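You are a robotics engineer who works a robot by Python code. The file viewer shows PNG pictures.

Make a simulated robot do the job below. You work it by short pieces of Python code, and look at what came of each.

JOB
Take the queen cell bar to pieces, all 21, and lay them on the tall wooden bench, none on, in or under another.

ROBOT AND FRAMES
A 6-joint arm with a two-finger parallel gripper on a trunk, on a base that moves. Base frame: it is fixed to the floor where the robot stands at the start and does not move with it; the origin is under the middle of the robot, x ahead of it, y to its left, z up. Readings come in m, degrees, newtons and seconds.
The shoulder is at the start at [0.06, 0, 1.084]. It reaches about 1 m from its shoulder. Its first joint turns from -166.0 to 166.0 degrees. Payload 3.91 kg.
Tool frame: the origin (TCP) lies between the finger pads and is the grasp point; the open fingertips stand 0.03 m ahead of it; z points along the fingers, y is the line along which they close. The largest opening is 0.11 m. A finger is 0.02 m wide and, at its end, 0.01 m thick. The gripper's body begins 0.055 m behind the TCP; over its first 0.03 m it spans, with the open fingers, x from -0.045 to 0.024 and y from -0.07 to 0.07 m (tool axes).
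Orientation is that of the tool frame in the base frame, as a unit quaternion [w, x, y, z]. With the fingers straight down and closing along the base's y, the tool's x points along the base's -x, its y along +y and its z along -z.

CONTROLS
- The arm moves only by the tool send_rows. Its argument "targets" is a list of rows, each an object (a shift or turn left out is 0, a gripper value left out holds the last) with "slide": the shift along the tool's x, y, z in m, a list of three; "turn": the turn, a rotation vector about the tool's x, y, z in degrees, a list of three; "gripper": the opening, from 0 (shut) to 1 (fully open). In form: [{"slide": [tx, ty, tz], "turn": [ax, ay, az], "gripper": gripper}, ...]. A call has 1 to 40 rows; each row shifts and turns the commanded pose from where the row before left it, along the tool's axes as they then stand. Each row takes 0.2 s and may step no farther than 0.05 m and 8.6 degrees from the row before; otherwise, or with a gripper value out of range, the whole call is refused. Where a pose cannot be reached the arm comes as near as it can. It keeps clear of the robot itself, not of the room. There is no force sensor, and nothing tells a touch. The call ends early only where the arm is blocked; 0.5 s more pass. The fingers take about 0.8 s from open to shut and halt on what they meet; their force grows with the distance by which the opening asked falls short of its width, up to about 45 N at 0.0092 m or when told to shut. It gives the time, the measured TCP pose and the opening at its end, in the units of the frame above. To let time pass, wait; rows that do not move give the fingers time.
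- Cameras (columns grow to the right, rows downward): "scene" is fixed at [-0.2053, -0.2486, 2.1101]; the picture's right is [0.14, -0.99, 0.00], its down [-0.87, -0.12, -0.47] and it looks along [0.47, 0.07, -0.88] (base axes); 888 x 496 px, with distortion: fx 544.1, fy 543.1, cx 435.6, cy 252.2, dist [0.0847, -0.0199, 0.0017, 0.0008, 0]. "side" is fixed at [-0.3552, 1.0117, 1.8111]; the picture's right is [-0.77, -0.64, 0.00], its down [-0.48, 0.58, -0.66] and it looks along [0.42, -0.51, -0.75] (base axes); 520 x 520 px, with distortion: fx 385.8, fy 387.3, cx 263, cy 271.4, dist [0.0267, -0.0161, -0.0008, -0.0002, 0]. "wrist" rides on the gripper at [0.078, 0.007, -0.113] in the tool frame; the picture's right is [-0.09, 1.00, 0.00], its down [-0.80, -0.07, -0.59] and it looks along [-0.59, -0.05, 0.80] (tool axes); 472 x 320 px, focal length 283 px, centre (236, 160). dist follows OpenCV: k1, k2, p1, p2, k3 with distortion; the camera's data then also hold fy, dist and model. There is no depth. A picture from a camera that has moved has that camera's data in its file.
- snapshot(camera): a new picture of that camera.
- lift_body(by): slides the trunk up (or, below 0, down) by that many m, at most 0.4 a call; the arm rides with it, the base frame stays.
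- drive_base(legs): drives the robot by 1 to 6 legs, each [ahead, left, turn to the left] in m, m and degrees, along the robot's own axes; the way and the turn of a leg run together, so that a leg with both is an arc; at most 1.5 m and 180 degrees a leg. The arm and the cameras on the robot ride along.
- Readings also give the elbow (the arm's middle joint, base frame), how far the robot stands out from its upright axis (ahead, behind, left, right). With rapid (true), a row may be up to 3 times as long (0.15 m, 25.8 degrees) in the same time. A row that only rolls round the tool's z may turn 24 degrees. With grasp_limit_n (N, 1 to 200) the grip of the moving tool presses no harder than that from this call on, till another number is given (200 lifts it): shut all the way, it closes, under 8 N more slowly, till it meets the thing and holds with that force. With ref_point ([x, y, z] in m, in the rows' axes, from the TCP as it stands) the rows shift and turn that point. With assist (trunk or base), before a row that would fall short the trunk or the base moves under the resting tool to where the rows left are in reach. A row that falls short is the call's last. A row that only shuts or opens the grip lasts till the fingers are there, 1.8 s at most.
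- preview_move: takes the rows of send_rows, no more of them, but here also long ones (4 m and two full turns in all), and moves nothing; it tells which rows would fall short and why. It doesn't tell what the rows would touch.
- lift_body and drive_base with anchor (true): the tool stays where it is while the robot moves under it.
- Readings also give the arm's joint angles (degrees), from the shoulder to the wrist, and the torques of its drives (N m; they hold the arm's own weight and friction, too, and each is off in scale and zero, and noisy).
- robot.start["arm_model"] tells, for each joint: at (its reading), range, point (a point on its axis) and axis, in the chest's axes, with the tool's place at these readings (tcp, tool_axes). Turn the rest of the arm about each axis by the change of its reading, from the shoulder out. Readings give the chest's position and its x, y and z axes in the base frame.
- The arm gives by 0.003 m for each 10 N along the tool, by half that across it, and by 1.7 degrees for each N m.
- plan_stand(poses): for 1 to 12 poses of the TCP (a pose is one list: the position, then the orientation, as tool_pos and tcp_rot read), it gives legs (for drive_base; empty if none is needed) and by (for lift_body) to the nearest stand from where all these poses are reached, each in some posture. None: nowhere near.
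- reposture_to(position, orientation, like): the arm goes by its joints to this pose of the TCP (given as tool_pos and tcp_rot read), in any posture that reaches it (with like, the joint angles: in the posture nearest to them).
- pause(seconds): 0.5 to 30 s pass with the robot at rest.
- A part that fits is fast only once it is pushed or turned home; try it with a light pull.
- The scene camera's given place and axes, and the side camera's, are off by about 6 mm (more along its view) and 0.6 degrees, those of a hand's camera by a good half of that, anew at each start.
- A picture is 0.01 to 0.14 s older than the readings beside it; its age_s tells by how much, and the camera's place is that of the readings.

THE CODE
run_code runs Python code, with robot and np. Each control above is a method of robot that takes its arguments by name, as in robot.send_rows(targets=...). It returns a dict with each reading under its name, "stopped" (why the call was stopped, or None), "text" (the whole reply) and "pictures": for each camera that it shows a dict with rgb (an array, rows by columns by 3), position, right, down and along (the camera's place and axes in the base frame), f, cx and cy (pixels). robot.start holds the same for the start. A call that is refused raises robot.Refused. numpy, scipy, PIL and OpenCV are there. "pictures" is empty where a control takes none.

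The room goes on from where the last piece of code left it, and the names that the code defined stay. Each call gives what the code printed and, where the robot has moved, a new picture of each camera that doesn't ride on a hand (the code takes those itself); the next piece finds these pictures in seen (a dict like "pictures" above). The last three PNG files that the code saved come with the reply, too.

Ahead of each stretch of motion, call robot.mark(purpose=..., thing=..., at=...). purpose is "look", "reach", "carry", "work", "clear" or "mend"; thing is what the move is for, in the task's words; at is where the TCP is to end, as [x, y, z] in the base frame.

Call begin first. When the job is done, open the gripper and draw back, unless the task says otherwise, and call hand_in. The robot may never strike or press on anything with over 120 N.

Request:
begin()

```text
The code runs in /workdir/runs/start0.
clock: 0.0
tool_pos: [0.4996, 0.0883, 1.145]
tcp_rot: [0.0, 0.001, 1.0, -0.001]
grip_width: 0.1099
joint angles: [-19.7, 21.7, 0.0, 84.9, 0.0, 73.4, 19.7]
joint torques: [-0.74, -18.29, -0.08, -6.71, -1.08, 0.0, -0.13]
elbow: [0.1669, 0.0374, 1.5006]
trunk travel left (down, up): [-0.499, 0.041]
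robot x, y, heading: [-0.0031, 0.002, -0.0]
stands out: [0.547, 0.28, 0.28, 0.28]
chest position: [0.0002, -0.0001, 1.0834]
chest axes: [[1.0, 0.0, -0.0008], [0.0, 1.0, -0.0003], [0.0008, 0.0003, 1.0]]
at 0 s; pictures: scene, side
```

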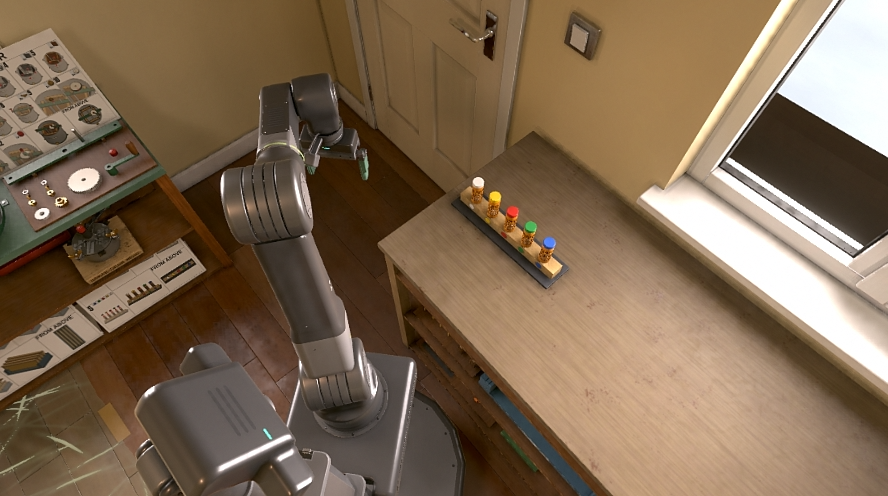

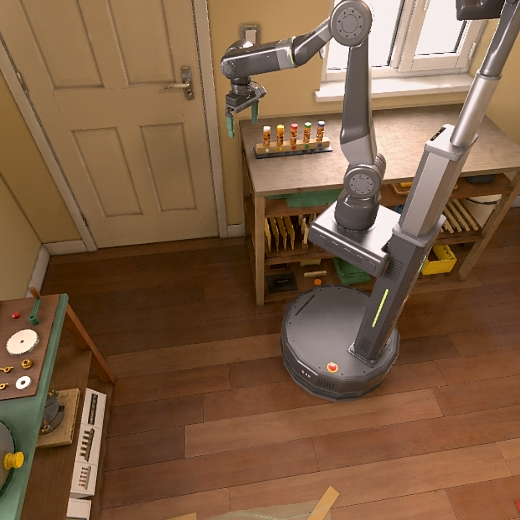

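```python
import numpy as np, cv2
from PIL import Image
print(robot.start.keys())
print(robot.start['arm_model'])
for k,v in robot.start['pictures'].items():
    print(k,{a:b for a,b in v.items() if a!='rgb'})
def crop(p,box,s,name):
    im=Image.fromarray(p['rgb']).crop(box)
    im=im.resize((im.width*s,im.height*s),Image.BICUBIC); im.save(name)
P=robot.start['pictures']
crop(P['scene'],(430,160,590,300),7,'a.png')
crop(P['side'],(240,105,350,175),10,'b.png')
crop(P['scene'],(0,220,230,420),5,'c.png')
```

```text
dict_keys(['stopped', 'text', 'clock', 'tool_pos', 'tcp_rot', 'grip_width', 'joint angles', 'joint torques', 'elbow', 'trunk travel left (down, up)', 'robot x, y, heading', 'stands out', 'chest position', 'chest axes', 'pictures', 'arm_model'])
{'at': [-19.7, 21.71, 0.0, 84.92, 0.0, 73.36, 19.7], 'range': [[-164.0, 164.0], [-84.0, 118.0], [0.0, 0.0], [2.0, 152.0], [-164.0, 164.0], [-115.0, 115.0], [-172.0, 172.0]], 'point': [[0.0593, -0.0003, -0.1798], [0.0592, -0.0004, 0.0002], [0.104, 0.0157, 0.1201], [0.1649, 0.0375, 0.4182], [0.2554, 0.0699, 0.3374], [0.4982, 0.0877, 0.2675], [0.4983, 0.0877, 0.1975]], 'axis': [[0.0008, 0.0003, -1.0], [-0.3372, 0.9414, 0.0001], [0.0, 0.0, 0.0], [-0.3372, 0.9414, 0.0001], [0.9023, 0.3232, -0.2855], [-0.3372, 0.9414, 0.0], [0.0008, 0.0003, -1.0]], 'slides': [False, False, False, False, False, False, False], 'tcp': [0.4984, 0.0878, 0.0625], 'tool_axes': [[-1.0, 0.0, -0.0008], [0.0, 1.0, 0.0003], [0.0008, 0.0003, -1.0]]}
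scene {'position': array([-0.2053, -0.2486,  2.1101]), 'right': array([ 0.1406, -0.9901,  0.    ]), 'down': array([-0.8737, -0.1241, -0.4703]), 'along': array([ 0.4656,  0.0661, -0.8825]), 'f': 544.1, 'cx': 435.6, 'cy': 252.2, 'fy': 543.1, 'dist': array([ 0.0847, -0.0199,  0.0017,  0.0008,  0.    ]), 'model': 'radial', 'age_s': 0.03}
wrist {'position': array([0.4221, 0.0959, 1.259 ]), 'right': array([ 8.830e-02,  9.961e-01, -1.000e-04]), 'down': array([ 0.8013, -0.0709,  0.5941]), 'along': array([ 0.5917, -0.0526, -0.8044]), 'f': 283.4, 'cx': 236.0, 'cy': 160.0, 'age_s': 0.042}
side {'position': array([-0.3552,  1.0117,  1.8111]), 'right': array([-0.7704, -0.6376,  0.    ]), 'down': array([-0.4812,  0.5814, -0.6561]), 'along': array([ 0.4183, -0.5054, -0.7547]), 'f': 385.8, 'cx': 263.0, 'cy': 271.4, 'fy': 387.3, 'dist': array([ 0.0267, -0.0161, -0.0008, -0.0002,  0.    ]), 'model': 'radial', 'age_s': 0.017}
at 0 s; pictures: a.png, b.png, c.png
```

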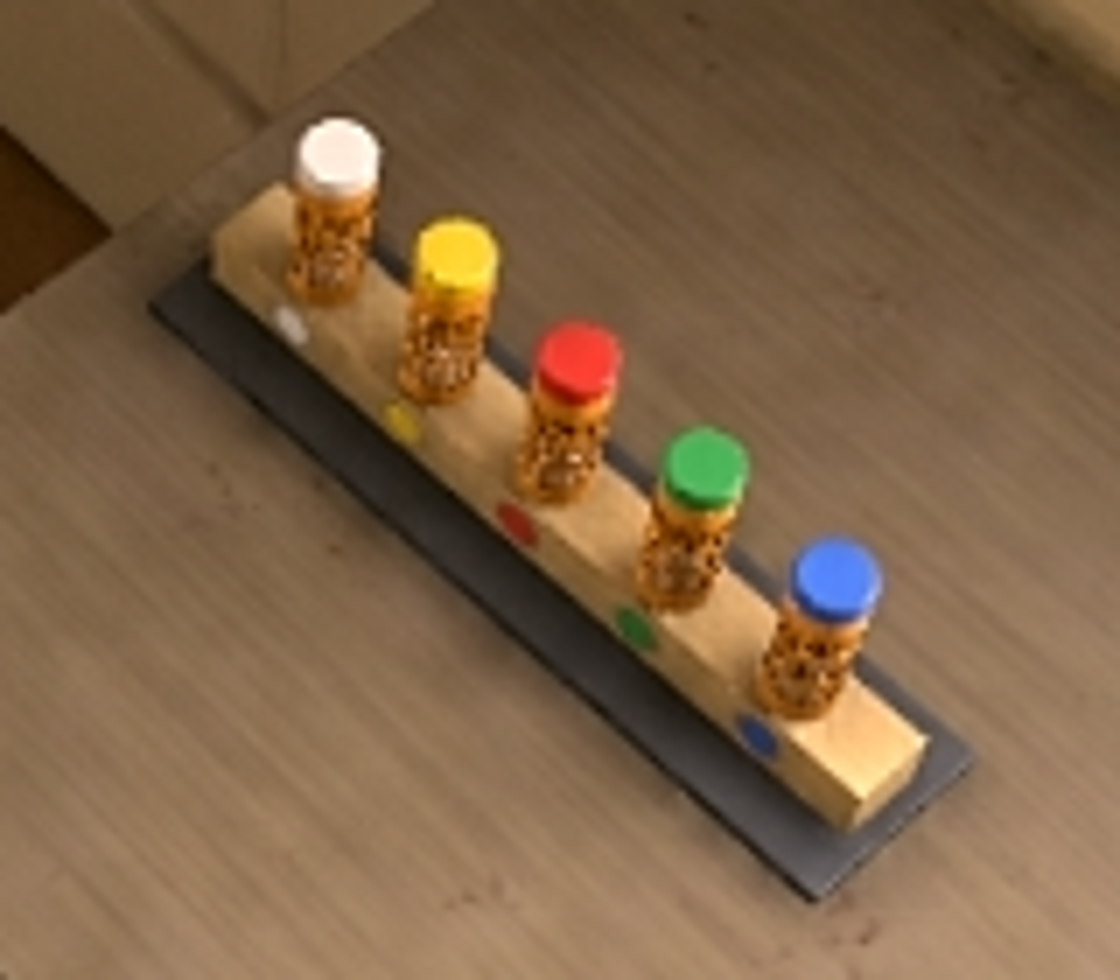

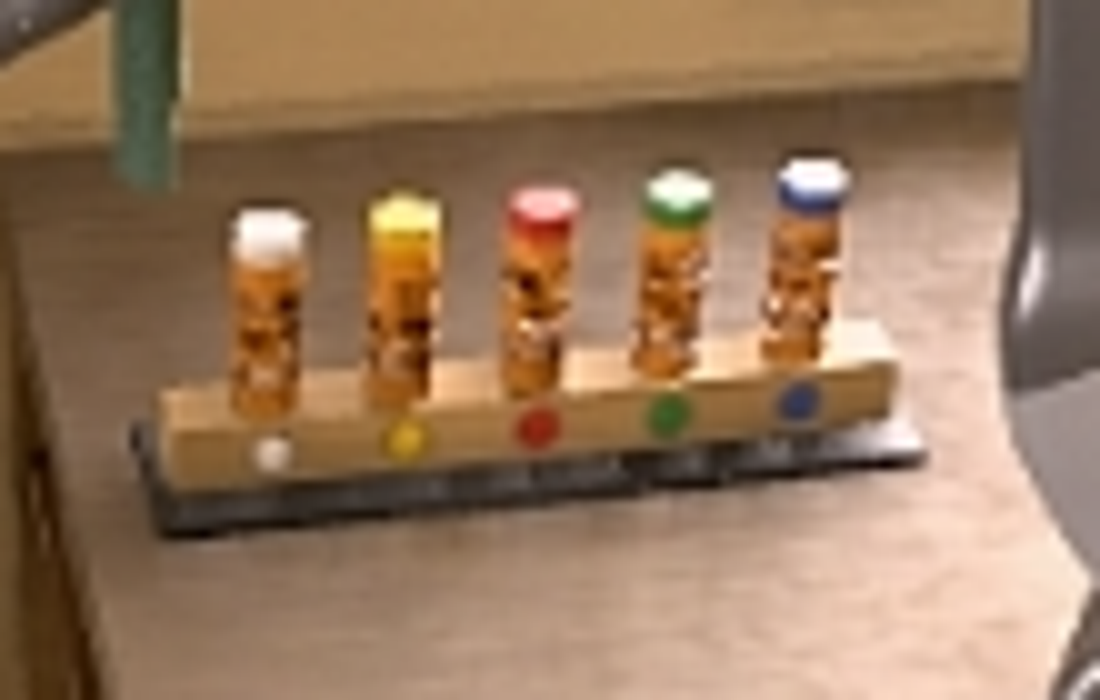

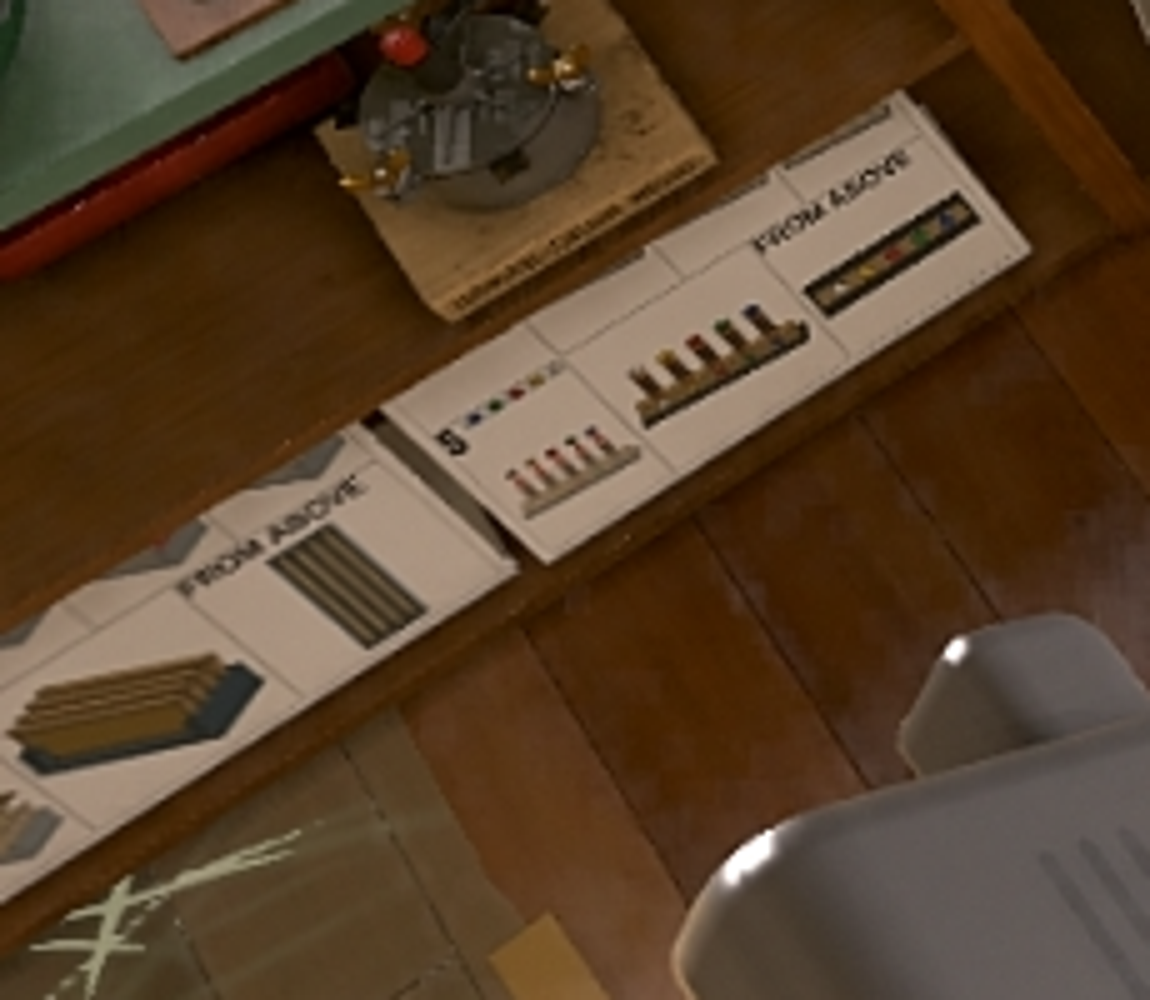

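```python
from scipy.spatial.transform import Rotation as Rot
def Kof(p): return np.array([[p['f'],0,p['cx']],[0,p.get('fy',p['f']),p['cy']],[0,0,1.]])
def Rof(p): return np.array([p['right'],p['down'],p['along']])
def ray(p,uv):
    d=p.get('dist',np.zeros(5))
    x=cv2.undistortPoints(np.array([[uv]],float),Kof(p),np.array(d,float))[0,0]
    v=Rof(p).T@np.array([x[0],x[1],1]); return np.array(p['position']),v/np.linalg.norm(v)
def proj(p,X):
    X=np.atleast_2d(np.array(X,float))
    c=(X-p['position'])@Rof(p).T
    uv,_=cv2.projectPoints(c,np.zeros(3),np.zeros(3),Kof(p),np.array(p.get('dist',np.zeros(5)),float))
    return uv[:,0]
def onz(p,uv,z):
    o,v=ray(p,uv); return o+v*(z-o[2])/v[2]
def tri(*obs):
    A=np.zeros((3,3));b=np.zeros(3);rs=[]
    for p,uv in obs:
        o,v=ray(p,uv);M=np.eye(3)-np.outer(v,v);A+=M;b+=M@o;rs.append((o,M))
    X=np.linalg.solve(A,b)
    return X,[round(float(np.linalg.norm(M@(X-o))),4) for o,M in rs]
np.set_printoptions(precision=4,suppress=True,linewidth=150)
sc=lambda u,v:(430+u/7-0.5,160+v/7-0.5)
sd=lambda u,v:(240+u/10-0.5,105+v/10-0.5)
S,D=P['scene'],P['side']
for n,a,b in [('w',(338,150),(270,225)),('y',(457,250),(405,212)),('r',(580,355),(543,203)),('g',(706,462),(678,188)),('b',(836,572),(813,175)),
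  ('dw',(290,325),(272,455)),('dy',(402,422),(406,440)),('dr',(517,522),(538,428)),('dg',(635,628),(668,413)),('db',(757,735),(797,401)),
  ('baseFL',(148,305),(160,535)),('baseFR',(815,897),(928,455)),('barTopFL',(212,237),(165,430)),('barTopFR',(860,797),(897,362))]:
    print(n,*tri((S,sc(*a)),(D,sd(*b))))
print('corner',tri((S,(378,244)),(D,(254,192))))
Image.fromarray(P['wrist']['rgb']).resize((944,640)).save('a.png')
crop(P['side'],(220,80,520,320),4,'b.png')
```

```text
w [ 0.6529 -0.2387  0.9293] [0.0067, 0.0067]
y [ 0.6147 -0.2874  0.9283] [0.0069, 0.0069]
r [ 0.5752 -0.3365  0.9263] [0.0061, 0.0061]
g [ 0.5354 -0.3848  0.9269] [0.0061, 0.0061]
b [ 0.4954 -0.4331  0.9272] [0.0056, 0.0056]
dw [ 0.6408 -0.2278  0.8255] [0.0076, 0.0076]
dy [ 0.6009 -0.2768  0.826 ] [0.0072, 0.0072]
dr [ 0.5616 -0.3257  0.825 ] [0.0066, 0.0066]
dg [ 0.5214 -0.3741  0.8253] [0.0071, 0.0071]
db [ 0.482  -0.4228  0.8243] [0.0068, 0.0068]
baseFL [ 0.6572 -0.1685  0.8053] [0.009, 0.009]
baseFR [ 0.4252 -0.4503  0.8062] [0.0055, 0.0055]
barTopFL [ 0.6715 -0.1915  0.841 ] [0.0106, 0.0106]
barTopFR [ 0.4533 -0.4597  0.8386] [0.0061, 0.0061]
corner (array([0.5059, 0.0153, 0.7938]), [0.0124, 0.0124])
at 0 s; pictures: a.png, b.png
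```

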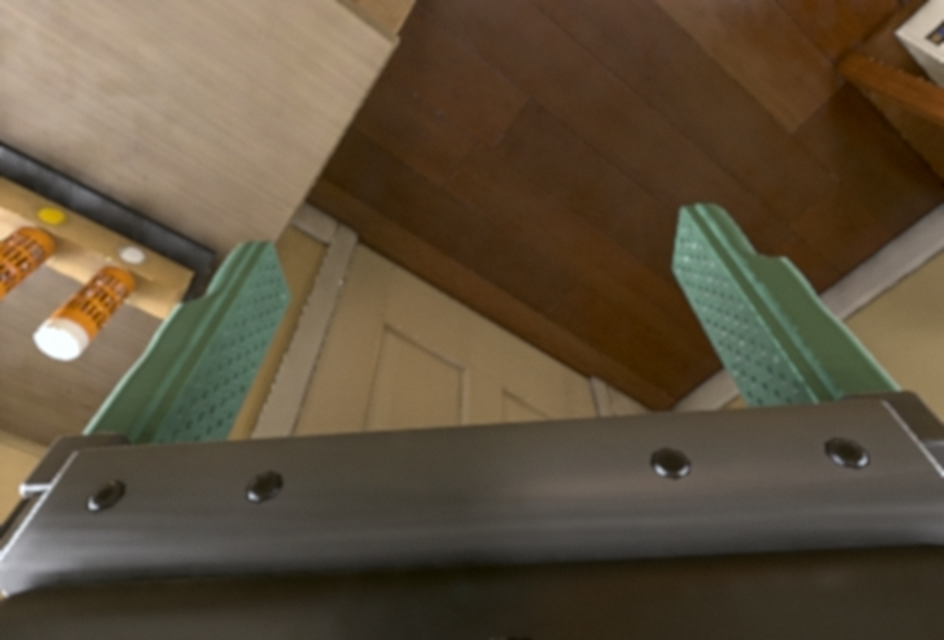

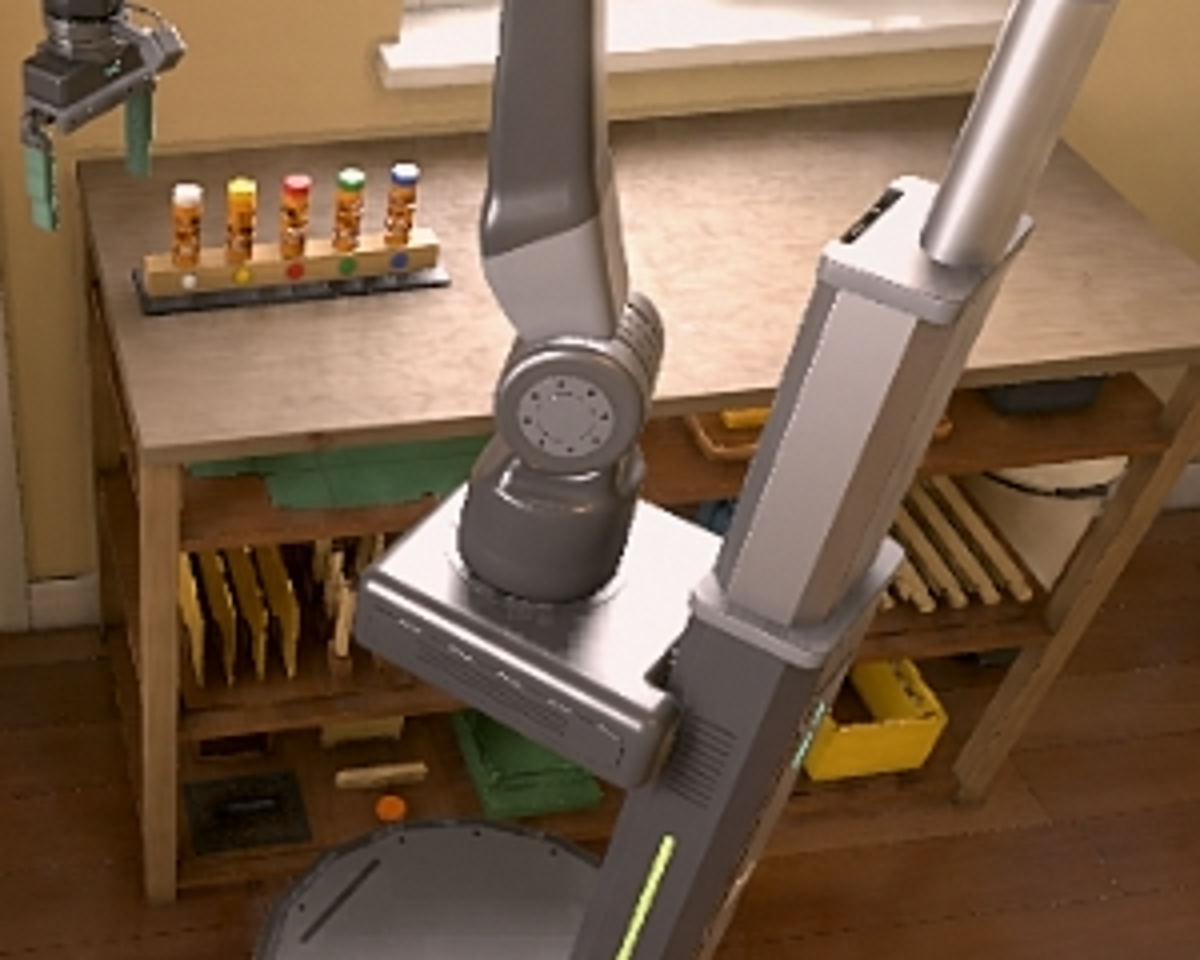

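```python
for uv in [(378,244),(534,131),(610,495),(888,440),(640,215)]:
    print(uv,onz(S,uv,0.80))
for uv in [(254,192),(240,120),(519,165),(478,105)]:
    print('side',uv,onz(D,uv,0.80))
W0=P['wrist']
print(tri((S,sc(338,150)),(W0,(30,170))), tri((S,(378,244)),(W0,(198.5,21.5))))
def Rq(q): return Rot.from_quat([q[1],q[2],q[3],q[0]])
def Rdown(psi,tilt=0):
    # psi: heading of -tool x
    R=Rot.from_euler('z',psi,degrees=True)*Rot.from_matrix(np.diag([-1.,1,-1]))
    return R*Rot.from_rotvec([0,np.radians(tilt),0])
st={'p':np.array(robot.start['tool_pos']),'R':Rq(robot.start['tcp_rot']),'g':1.0,'last':robot.start}
from scipy.spatial.transform import Slerp
def rows_from(poses):
    p,R=st['p'],st['R'];rows=[]
    for (q,Q,g) in poses:
        r={'slide':[float(x) for x in R.inv().apply(q-p)],'turn':[float(x) for x in (R.inv()*Q).as_rotvec(degrees=True)]}
        if g is not None: r['gripper']=float(np.clip(g,0,1))
        rows.append(r);p,R=q,Q
    return rows
def plan(wps,R1=None,g1=None,v=0.04,rc=0.03,acc=0.015,gspan=(0,0.7),rspan=(0,1),vend=None,v0=None):
    # polyline with rounded corners, speed v (m per row) with ramps
    pts=[st['p']]+[np.array(w,float) for w in wps]
    dense=[pts[0]]
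    for i in range(1,len(pts)-1):
        a,b,c=pts[i-1],pts[i],pts[i+1]
        r1=min(rc,np.linalg.norm(b-a)*(0.9 if i==1 else 0.5));r2=min(rc,np.linalg.norm(c-b)*(0.9 if i==len(pts)-2 else 0.5))
        A=b+(a-b)/np.linalg.norm(a-b)*r1;C=b+(c-b)/np.linalg.norm(c-b)*r2
        for t in np.linspace(0,1,15): dense.append((1-t)**2*A+2*t*(1-t)*b+t*t*C)
    dense.append(pts[-1]);dense=np.array(dense)
    s=np.r_[0,np.cumsum(np.linalg.norm(np.diff(dense,axis=0),axis=1))];L=max(s[-1],1e-9)
    R0=st['R'];R1=R0 if R1 is None else R1
    ang=(R0.inv()*R1).magnitude()*180/np.pi
    if ang>0.01: v=min(v,8.0*L*(rspan[1]-rspan[0])/ang)
    ss=np.linspace(0,L,400)
    vs=np.minimum(v,np.minimum(np.sqrt((v0 or acc/2)**2+2*acc*ss),np.sqrt((vend or acc/3)**2+2*acc*(L-ss))))
    tt=np.r_[0,np.cumsum(np.diff(ss)/((vs[1:]+vs[:-1])/2))]
    n=max(1,int(np.ceil(tt[-1])))
    sk=np.interp(np.linspace(0,tt[-1],n+1)[1:],tt,ss)
    sl=Slerp([0,1],Rot.concatenate([R0,R1]));out=[]
    for x in sk:
        q=np.array([np.interp(x,s,dense[:,k]) for k in range(3)])
        f=np.clip((x/L-rspan[0])/(rspan[1]-rspan[0]),0,1)
        g=None
        if g1 is not None:
            g=g1 if x/L>=gspan[0] else None
        out.append((q,sl(f),g))
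    return out
def run(poses,**kw):
    r=None
    for i in range(0,len(poses),40):
        ch=poses[i:i+40]
        r=robot.send_rows(targets=rows_from(ch),**kw)
        st['p'],st['R']=ch[-1][0],ch[-1][1]
        st['last']=r
        e=np.array(r['tool_pos'])-st['p'];ea=(Rq(r['tcp_rot'])*st['R'].inv()).as_rotvec(degrees=True)
        print('t%.1f'%r['clock'],'pos',np.array(r['tool_pos']),'err mm',np.round(e*1000,1),'deg',np.round(ea,2),'w',r['grip_width'],'tq',r['joint torques'],r['stopped'] or '')
        if r['stopped']:
            print(r['text']); raise RuntimeError('stopped')
    return r
def grip(g,**kw): return run([(st['p'],st['R'],g)],**kw)
def snap(cam='wrist',name=None,s=2):
    p=robot.snapshot(camera=cam)['pictures'][cam]
    if name:
        im=Image.fromarray(p['rgb']);im.resize((im.width*s,im.height*s),Image.BICUBIC).save(name)
    return p
PSI=-129.0
u=np.array([np.cos(np.radians(PSI)),np.sin(np.radians(PSI)),0]);n=np.array([-u[1],u[0],0]);Z=np.array([0,0,1.])
print(u,n)
ps=plan([np.array([0.653,-0.239,1.02])-0.02*u],R1=Rdown(PSI),g1=0.55)
print(len(ps));print(robot.preview_move(targets=rows_from(ps))['text'])
crop(D,(30,370,130,520),7,'a.png')
```

```text
(378, 244) [0.489  0.0099 0.8   ]
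(534, 131) [ 0.9475 -0.3904  0.8   ]
(610, 495) [-0.0502 -0.607   0.8   ]
(888, 440) [ 0.1623 -1.2035  0.8   ]
(640, 215) [ 0.6836 -0.6997  0.8   ]
side (254, 192) [0.5163 0.0183 0.8   ]
side (240, 120) [ 0.9632 -0.3929  0.8   ]
side (519, 165) [-0.2805 -0.8871  0.8   ]
side (478, 105) [ 0.0647 -1.3358  0.8   ]
(array([ 0.6583, -0.2403,  0.9183]), [0.0045, 0.0045]) (array([0.5129, 0.0229, 0.7485]), [0.0043, 0.0043])
[-0.6293 -0.7771  0.    ] [ 0.7771 -0.6293  0.    ]
17
every row is in reach
at 0 s; pictures: scene, side, a.png
```

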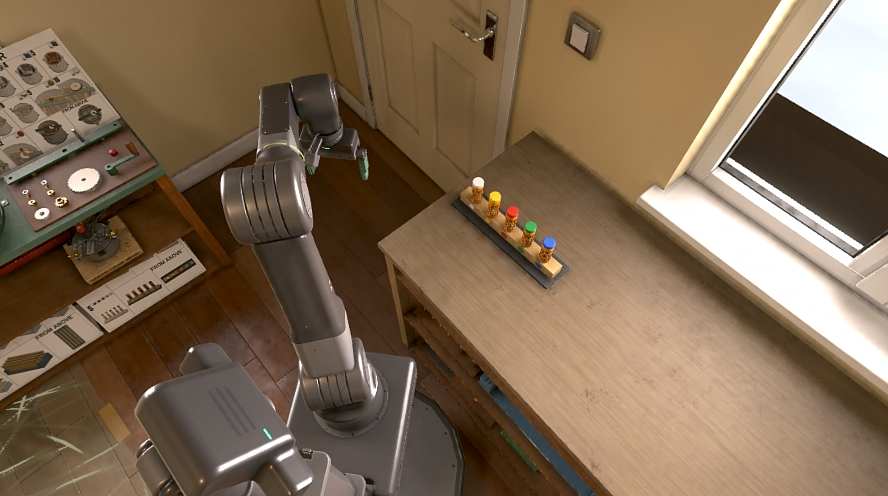

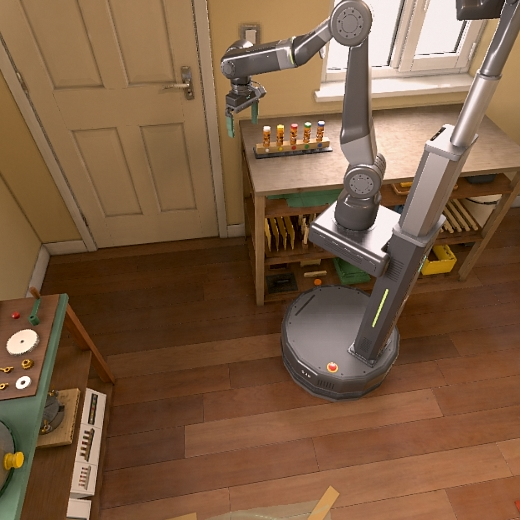

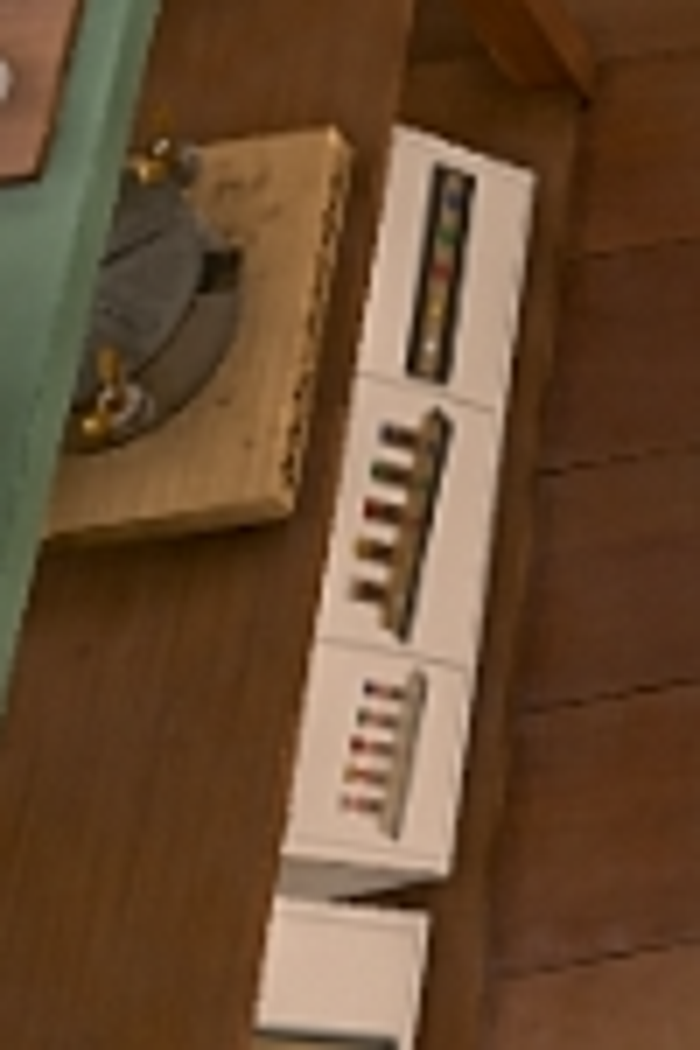

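```python
robot.mark(purpose='reach',thing='white cap of the queen cell bar',at=[0.655,-0.239,0.947])
ps=plan([np.array([0.655,-0.239,1.02])-0.01*u],R1=Rdown(PSI),g1=0.55)
r=run(ps);print(r['text'])
W1=snap('wrist','a.png',3)
```

```text
t4.6 pos [ 0.6617 -0.2321  1.0202] err mm [ 0.4 -0.9  0.2] deg [ 0.15 -0.05  0.08] w 0.0603 tq [-0.17, -33.65, -0.24, -5.98, -1.04, -0.11, -0.08] 
clock: 4.6
tool_pos: [0.6617, -0.2321, 1.0202]
tcp_rot: [-0.001, 0.902, 0.431, 0.001]
grip_width: 0.0603
joint angles: [15.3, 52.7, 0.0, 55.0, 0.1, 72.3, 113.5]
joint torques: [-0.17, -33.65, -0.24, -5.98, -1.04, -0.11, -0.08]
elbow: [0.3608, -0.0797, 1.385]
joints allow a turn about the tool's z of: [50.0, -280.0]
trunk travel left (down, up): [-0.499, 0.041]
robot x, y, heading: [-0.0031, 0.002, -0.0]
stands out: [0.741, 0.28, 0.28, 0.286]
chest position: [0.0018, -0.0004, 1.0839]
chest axes: [[1.0, 0.0, -0.0017], [0.0, 1.0, 0.0007], [0.0017, -0.0007, 1.0]]
at 5 s; pictures: scene, side, a.png
```

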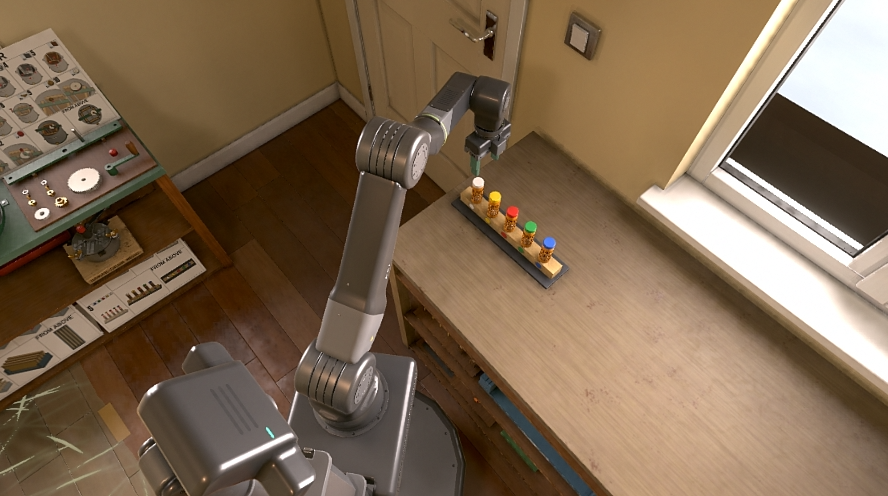

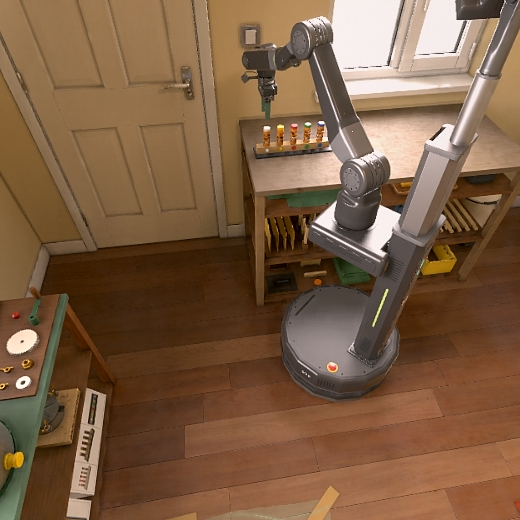

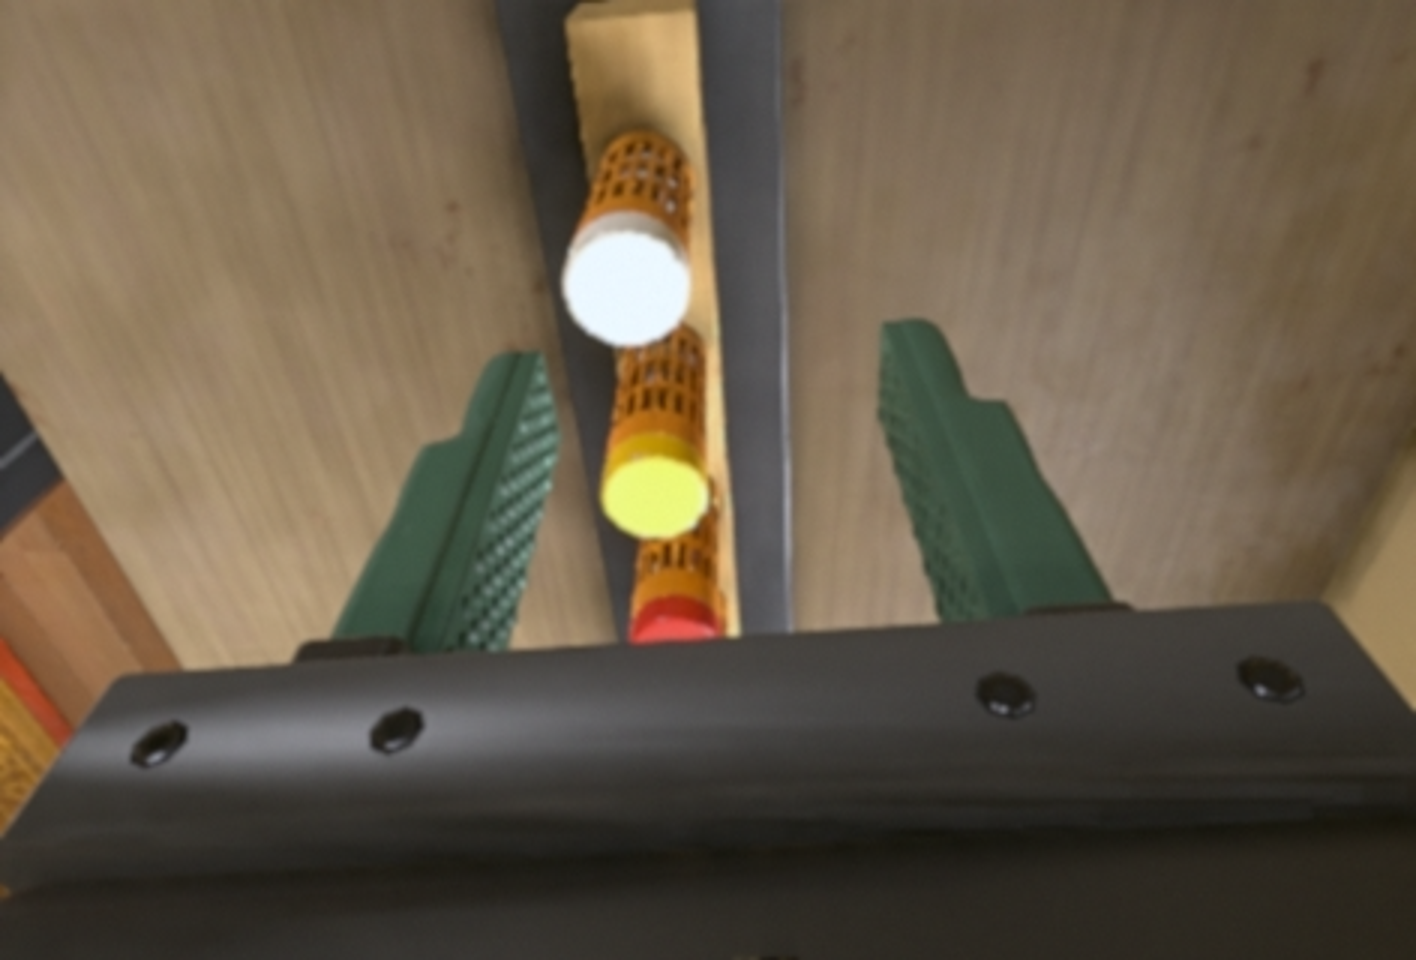

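```python
def tool_of(r): return np.array(r['tool_pos']),Rq(r['tcp_rot'])
w3=lambda a,b:(a/3-0.5+1/6,b/3-0.5+1/6)
def un(X): X=np.array(X); return np.array([X@u,X@n,X[2]])
def xyz(a,b,z): return a*u+b*n+z*Z
tp,tR=tool_of(r)
print('cam in tool',tR.inv().apply(W1['position']-tp))
for y in(-0.0302,0.0302):
    for x in (-0.01,0,0.01): print(x,y,(proj(W1,tp+tR.apply([x,y,0.03]))+0.5)*3)
tp0,tR0=tool_of(robot.start)
for y in(-0.055,0.055):
    for x in (-0.01,0,0.01): print(x,y,(proj(W0,tp0+tR0.apply([x,y,0.03]))+0.5)*2)
X,e=tri((W1,w3(627,288)),(W0,(29.5,169.5)));print(X,un(X),e)
X,e=tri((W1,w3(627,288)),(S,sc(338,150)));print(X,un(X),e)
X,e=tri((W1,w3(627,288)),(D,sd(270,225)));print(X,un(X),e)
for z in (0.915,0.92,0.925,0.93):
    a=onz(W1,w3(627,288),z);b=onz(W1,w3(655,495),z)
    print(z,un(a),un(b),np.linalg.norm(a-b),np.linalg.norm(onz(W1,w3(564,288),z)-onz(W1,w3(690,288),z)))
print(un(tp))
crop(W1,(150,0,330,220),6,'a.png')
crop(W0,(0,60,160,230),6,'b.png')
```

```text
cam in tool [ 0.0797  0.0064 -0.1141]
-0.01 -0.0302 [[569.1051 423.3295]]
0 -0.0302 [[559.5346 380.0237]]
0.01 -0.0302 [[549.2491 333.4828]]
-0.01 0.0302 [[871.5162 401.0675]]
0 0.0302 [[872.8608 356.0688]]
0.01 0.0302 [[874.3079 307.6381]]
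-0.01 -0.055 [[291.4109 284.4346]]
0 -0.055 [[281.9234 255.5631]]
0.01 -0.055 [[271.7293 224.5412]]
-0.01 0.055 [[661.2303 256.6322]]
0 0.055 [[665.1509 225.7355]]
0.01 0.055 [[669.3739 192.4555]]
[ 0.6447 -0.2196  0.9435] [-0.2351  0.6392  0.9435] [0.0013, 0.0013]
[ 0.6406 -0.2321  0.9313] [-0.2227  0.6439  0.9313] [0.0085, 0.0085]
[ 0.6445 -0.2202  0.945 ] [-0.2344  0.6394  0.945 ] [0.0, 0.0]
0.915 [-0.2215  0.6351  0.915 ] [-0.1497  0.6339  0.915 ] 0.071816040760943 0.03466520191374877
0.92 [-0.2237  0.6358  0.92  ] [-0.1535  0.6347  0.92  ] 0.0701801400602382 0.033875561779039255
0.925 [-0.2258  0.6366  0.925 ] [-0.1573  0.6354  0.925 ] 0.06854423935953331 0.03308592164432974
0.93 [-0.2279  0.6373  0.93  ] [-0.161   0.6362  0.93  ] 0.06690833865882853 0.032296281509620224
[-0.236   0.6603  1.0202]
at 5 s; pictures: a.png, b.png
```

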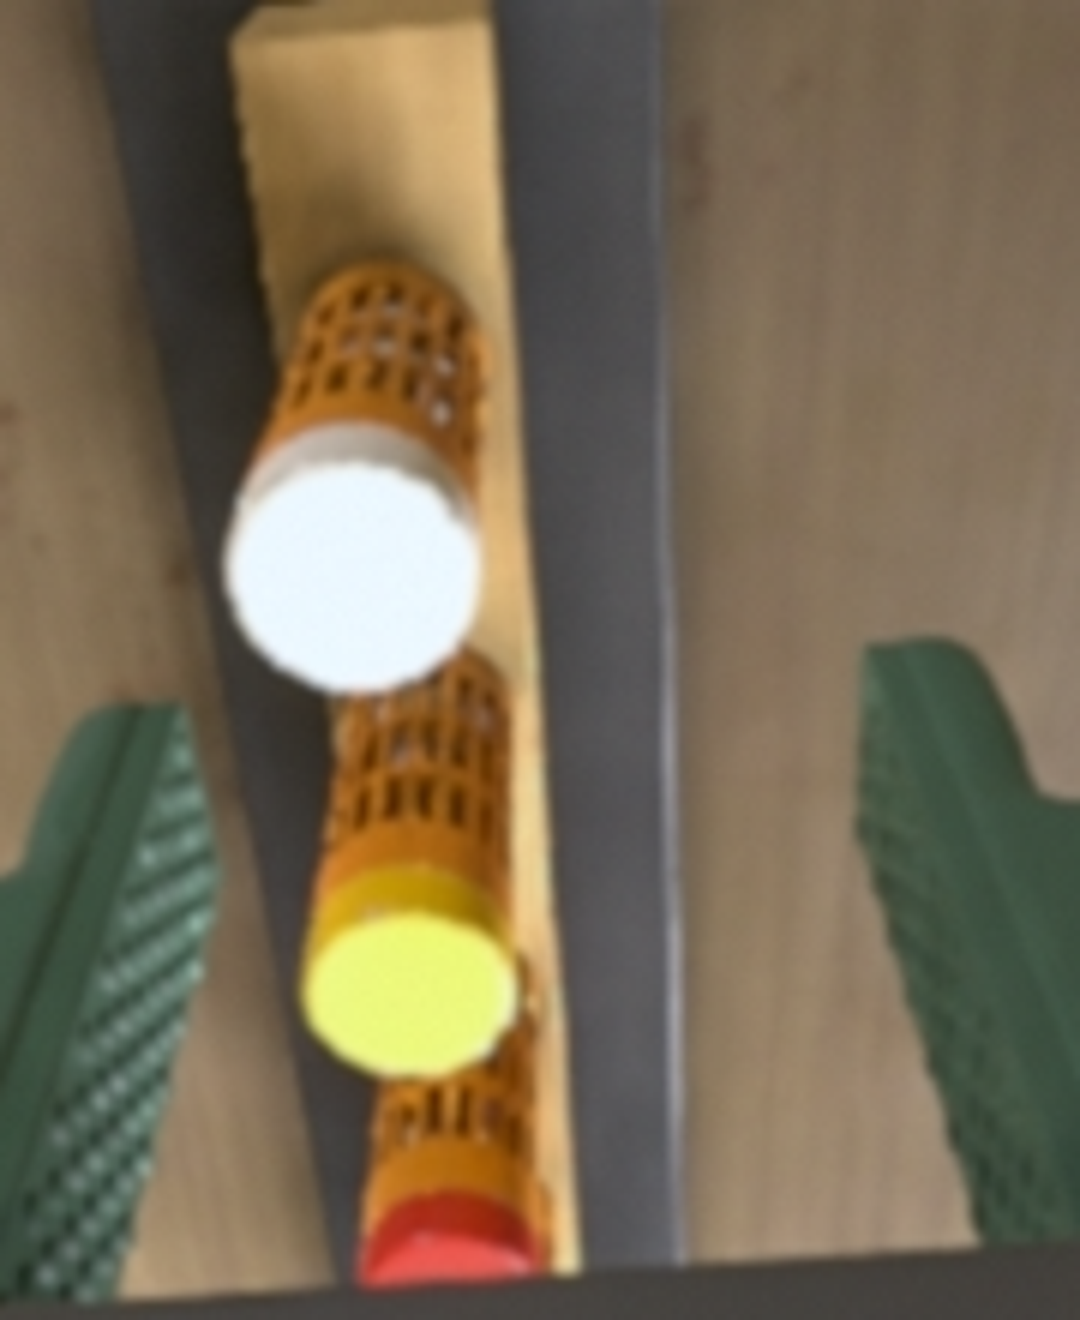

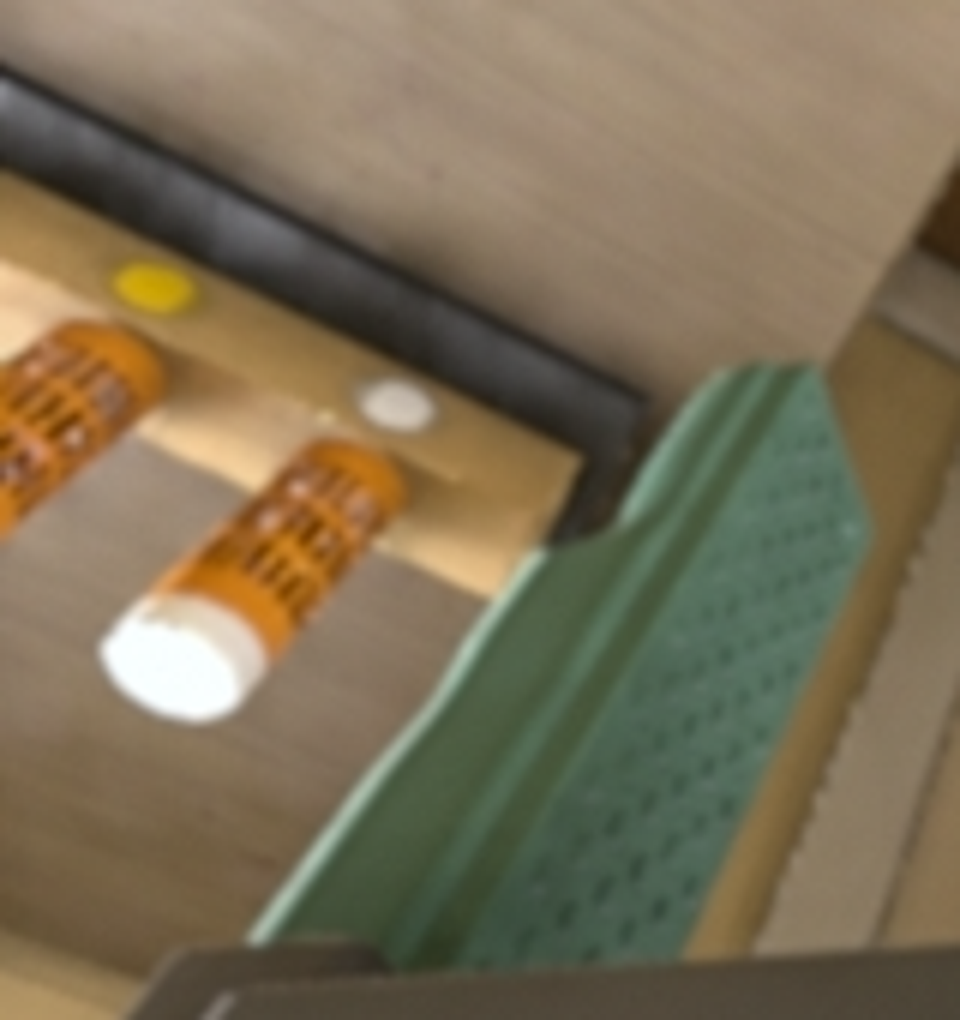

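```python
def snap(cam='wrist',name=None,s=2):
    rr=robot.snapshot(camera=cam);p=rr['pictures'][cam]
    for k in ('tool_pos','tcp_rot','grip_width'): p[k]=rr.get(k)
    if name:
        im=Image.fromarray(p['rgb']);im.resize((im.width*s,im.height*s),Image.BICUBIC).save(name)
    return p
W1=snap();print(W1['tool_pos'],W1['tcp_rot'],W1['position'])
robot.mark(purpose='reach',thing='white cap',at=list(xyz(-0.237,0.639,0.963)))
r=run(plan([xyz(-0.237,0.639,0.99)],g1=0.5,v=0.02,acc=0.01))
W2=snap('wrist','a.png',3);print(W2['tool_pos'],W2['tcp_rot'],W2['position'])
```

```text
None None [ 0.7166 -0.1744  1.1345]
t5.9 pos [ 0.6457 -0.218   0.9881] err mm [-0.  -0.  -1.9] deg [0.21 0.1  0.08] w 0.0551 tq [-0.52, -32.79, -0.01, -6.04, -0.81, 0.05, -0.06] 
None None [ 0.7014 -0.1614  1.1018]
at 6 s; pictures: scene, side, a.png
```

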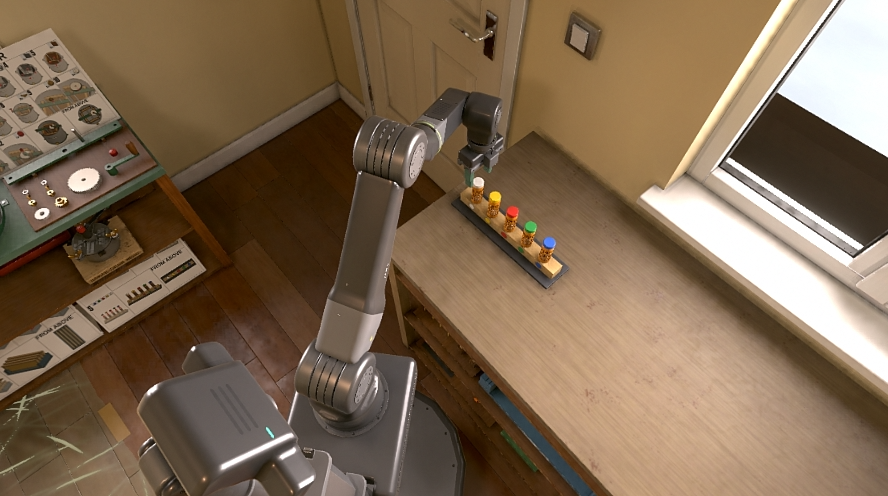

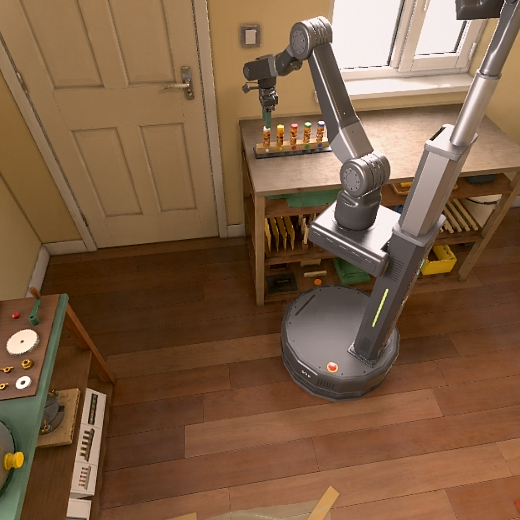

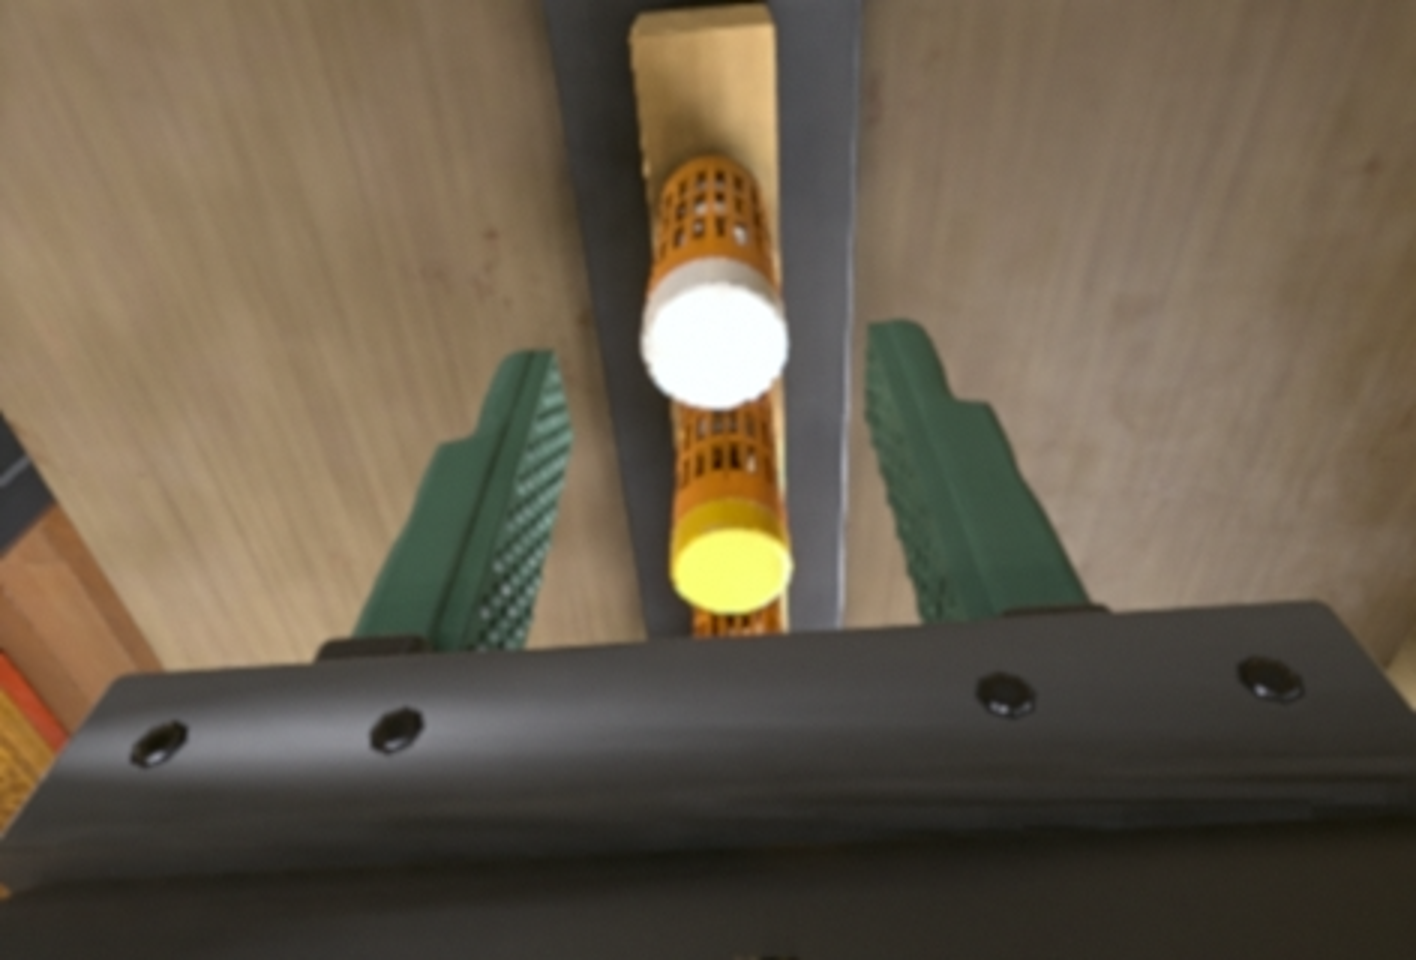

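```python
rr=robot.snapshot(camera='wrist');print(rr.keys(),rr['text'])
tp,tR=tool_of(r)
for W,rd in ((W0,robot.start),(W2,r),(rr['pictures']['wrist'],r)):
    tp,tR=tool_of(rd)
    print(tR.inv().apply(W['position']-tp),tR.inv().apply(Rof(W)).ravel())
def capfit(p,seed,kind):
    im=p['rgb'].astype(float)
    big=cv2.resize(p['rgb'],None,fx=4,fy=4,interpolation=cv2.INTER_CUBIC).astype(float)
    if kind=='w': m=(big.min(2)>215)
    if kind=='y': m=(big[...,1]>215)&(big[...,0]>200)
    nlab,lab=cv2.connectedComponents(m.astype(np.uint8))
    k=lab[int(seed[1]*4),int(seed[0]*4)]
    c=max(cv2.findContours((lab==k).astype(np.uint8),cv2.RETR_EXTERNAL,cv2.CHAIN_APPROX_NONE)[0],key=len)[:,0]
    return (c+0.5)/4-0.5
from scipy.optimize import least_squares
def circ(p,c,z):
    X=np.array([un(onz(p,q,z)) for q in c[::6]])
    f=least_squares(lambda a:np.hypot(X[:,0]-a[0],X[:,1]-a[1])-a[2],[X[:,0].mean(),X[:,1].mean(),0.015],loss='soft_l1',f_scale=0.0005)
    return f.x
cs={('1','w'):capfit(W1,(209,96),'w'),('1','y'):capfit(W1,(218,165),'y'),('2','w'):capfit(W2,(238,115),'w'),('2','y'):capfit(W2,(243,190),'y')}
for z in (0.93,0.935,0.94,0.945):
    print(z,[circ({'1':W1,'2':W2}[k[0]],c,z) for k,c in cs.items()])
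crop(seen['side'],(240,85,350,175),10,'b.png')
crop(seen['scene'],(430,130,590,300),6,'c.png')
```

```text
dict_keys(['stopped', 'text', 'taken', 'pictures']) taken
[ 0.0775  0.0072 -0.114 ] [-0.0863  0.9963 -0.0019 -0.8014 -0.0705 -0.594  -0.5918 -0.0498  0.8045]
[ 0.0792  0.0074 -0.1136] [-0.0869  0.9963 -0.     -0.8014 -0.07   -0.594  -0.5919 -0.0515  0.8045]
[ 0.0792  0.0074 -0.1136] [-0.0869  0.9963 -0.     -0.8014 -0.07   -0.594  -0.5919 -0.0515  0.8045]
0.93 [array([-0.2274,  0.6372,  0.0152]), array([-0.1597,  0.6361,  0.0149]), array([-0.2268,  0.6399,  0.0153]), array([-0.1588,  0.6389,  0.0151])]
0.935 [array([-0.2295,  0.6379,  0.0148]), array([-0.1635,  0.6368,  0.0146]), array([-0.2294,  0.6401,  0.0149]), array([-0.1634,  0.6391,  0.0147])]
0.94 [array([-0.2317,  0.6386,  0.0144]), array([-0.1673,  0.6376,  0.0142]), array([-0.232 ,  0.6403,  0.0144]), array([-0.168 ,  0.6393,  0.0142])]
0.945 [array([-0.2339,  0.6394,  0.0141]), array([-0.1711,  0.6383,  0.0138]), array([-0.2346,  0.6405,  0.014 ]), array([-0.1726,  0.6395,  0.0138])]
at 6 s; pictures: b.png, c.png
```

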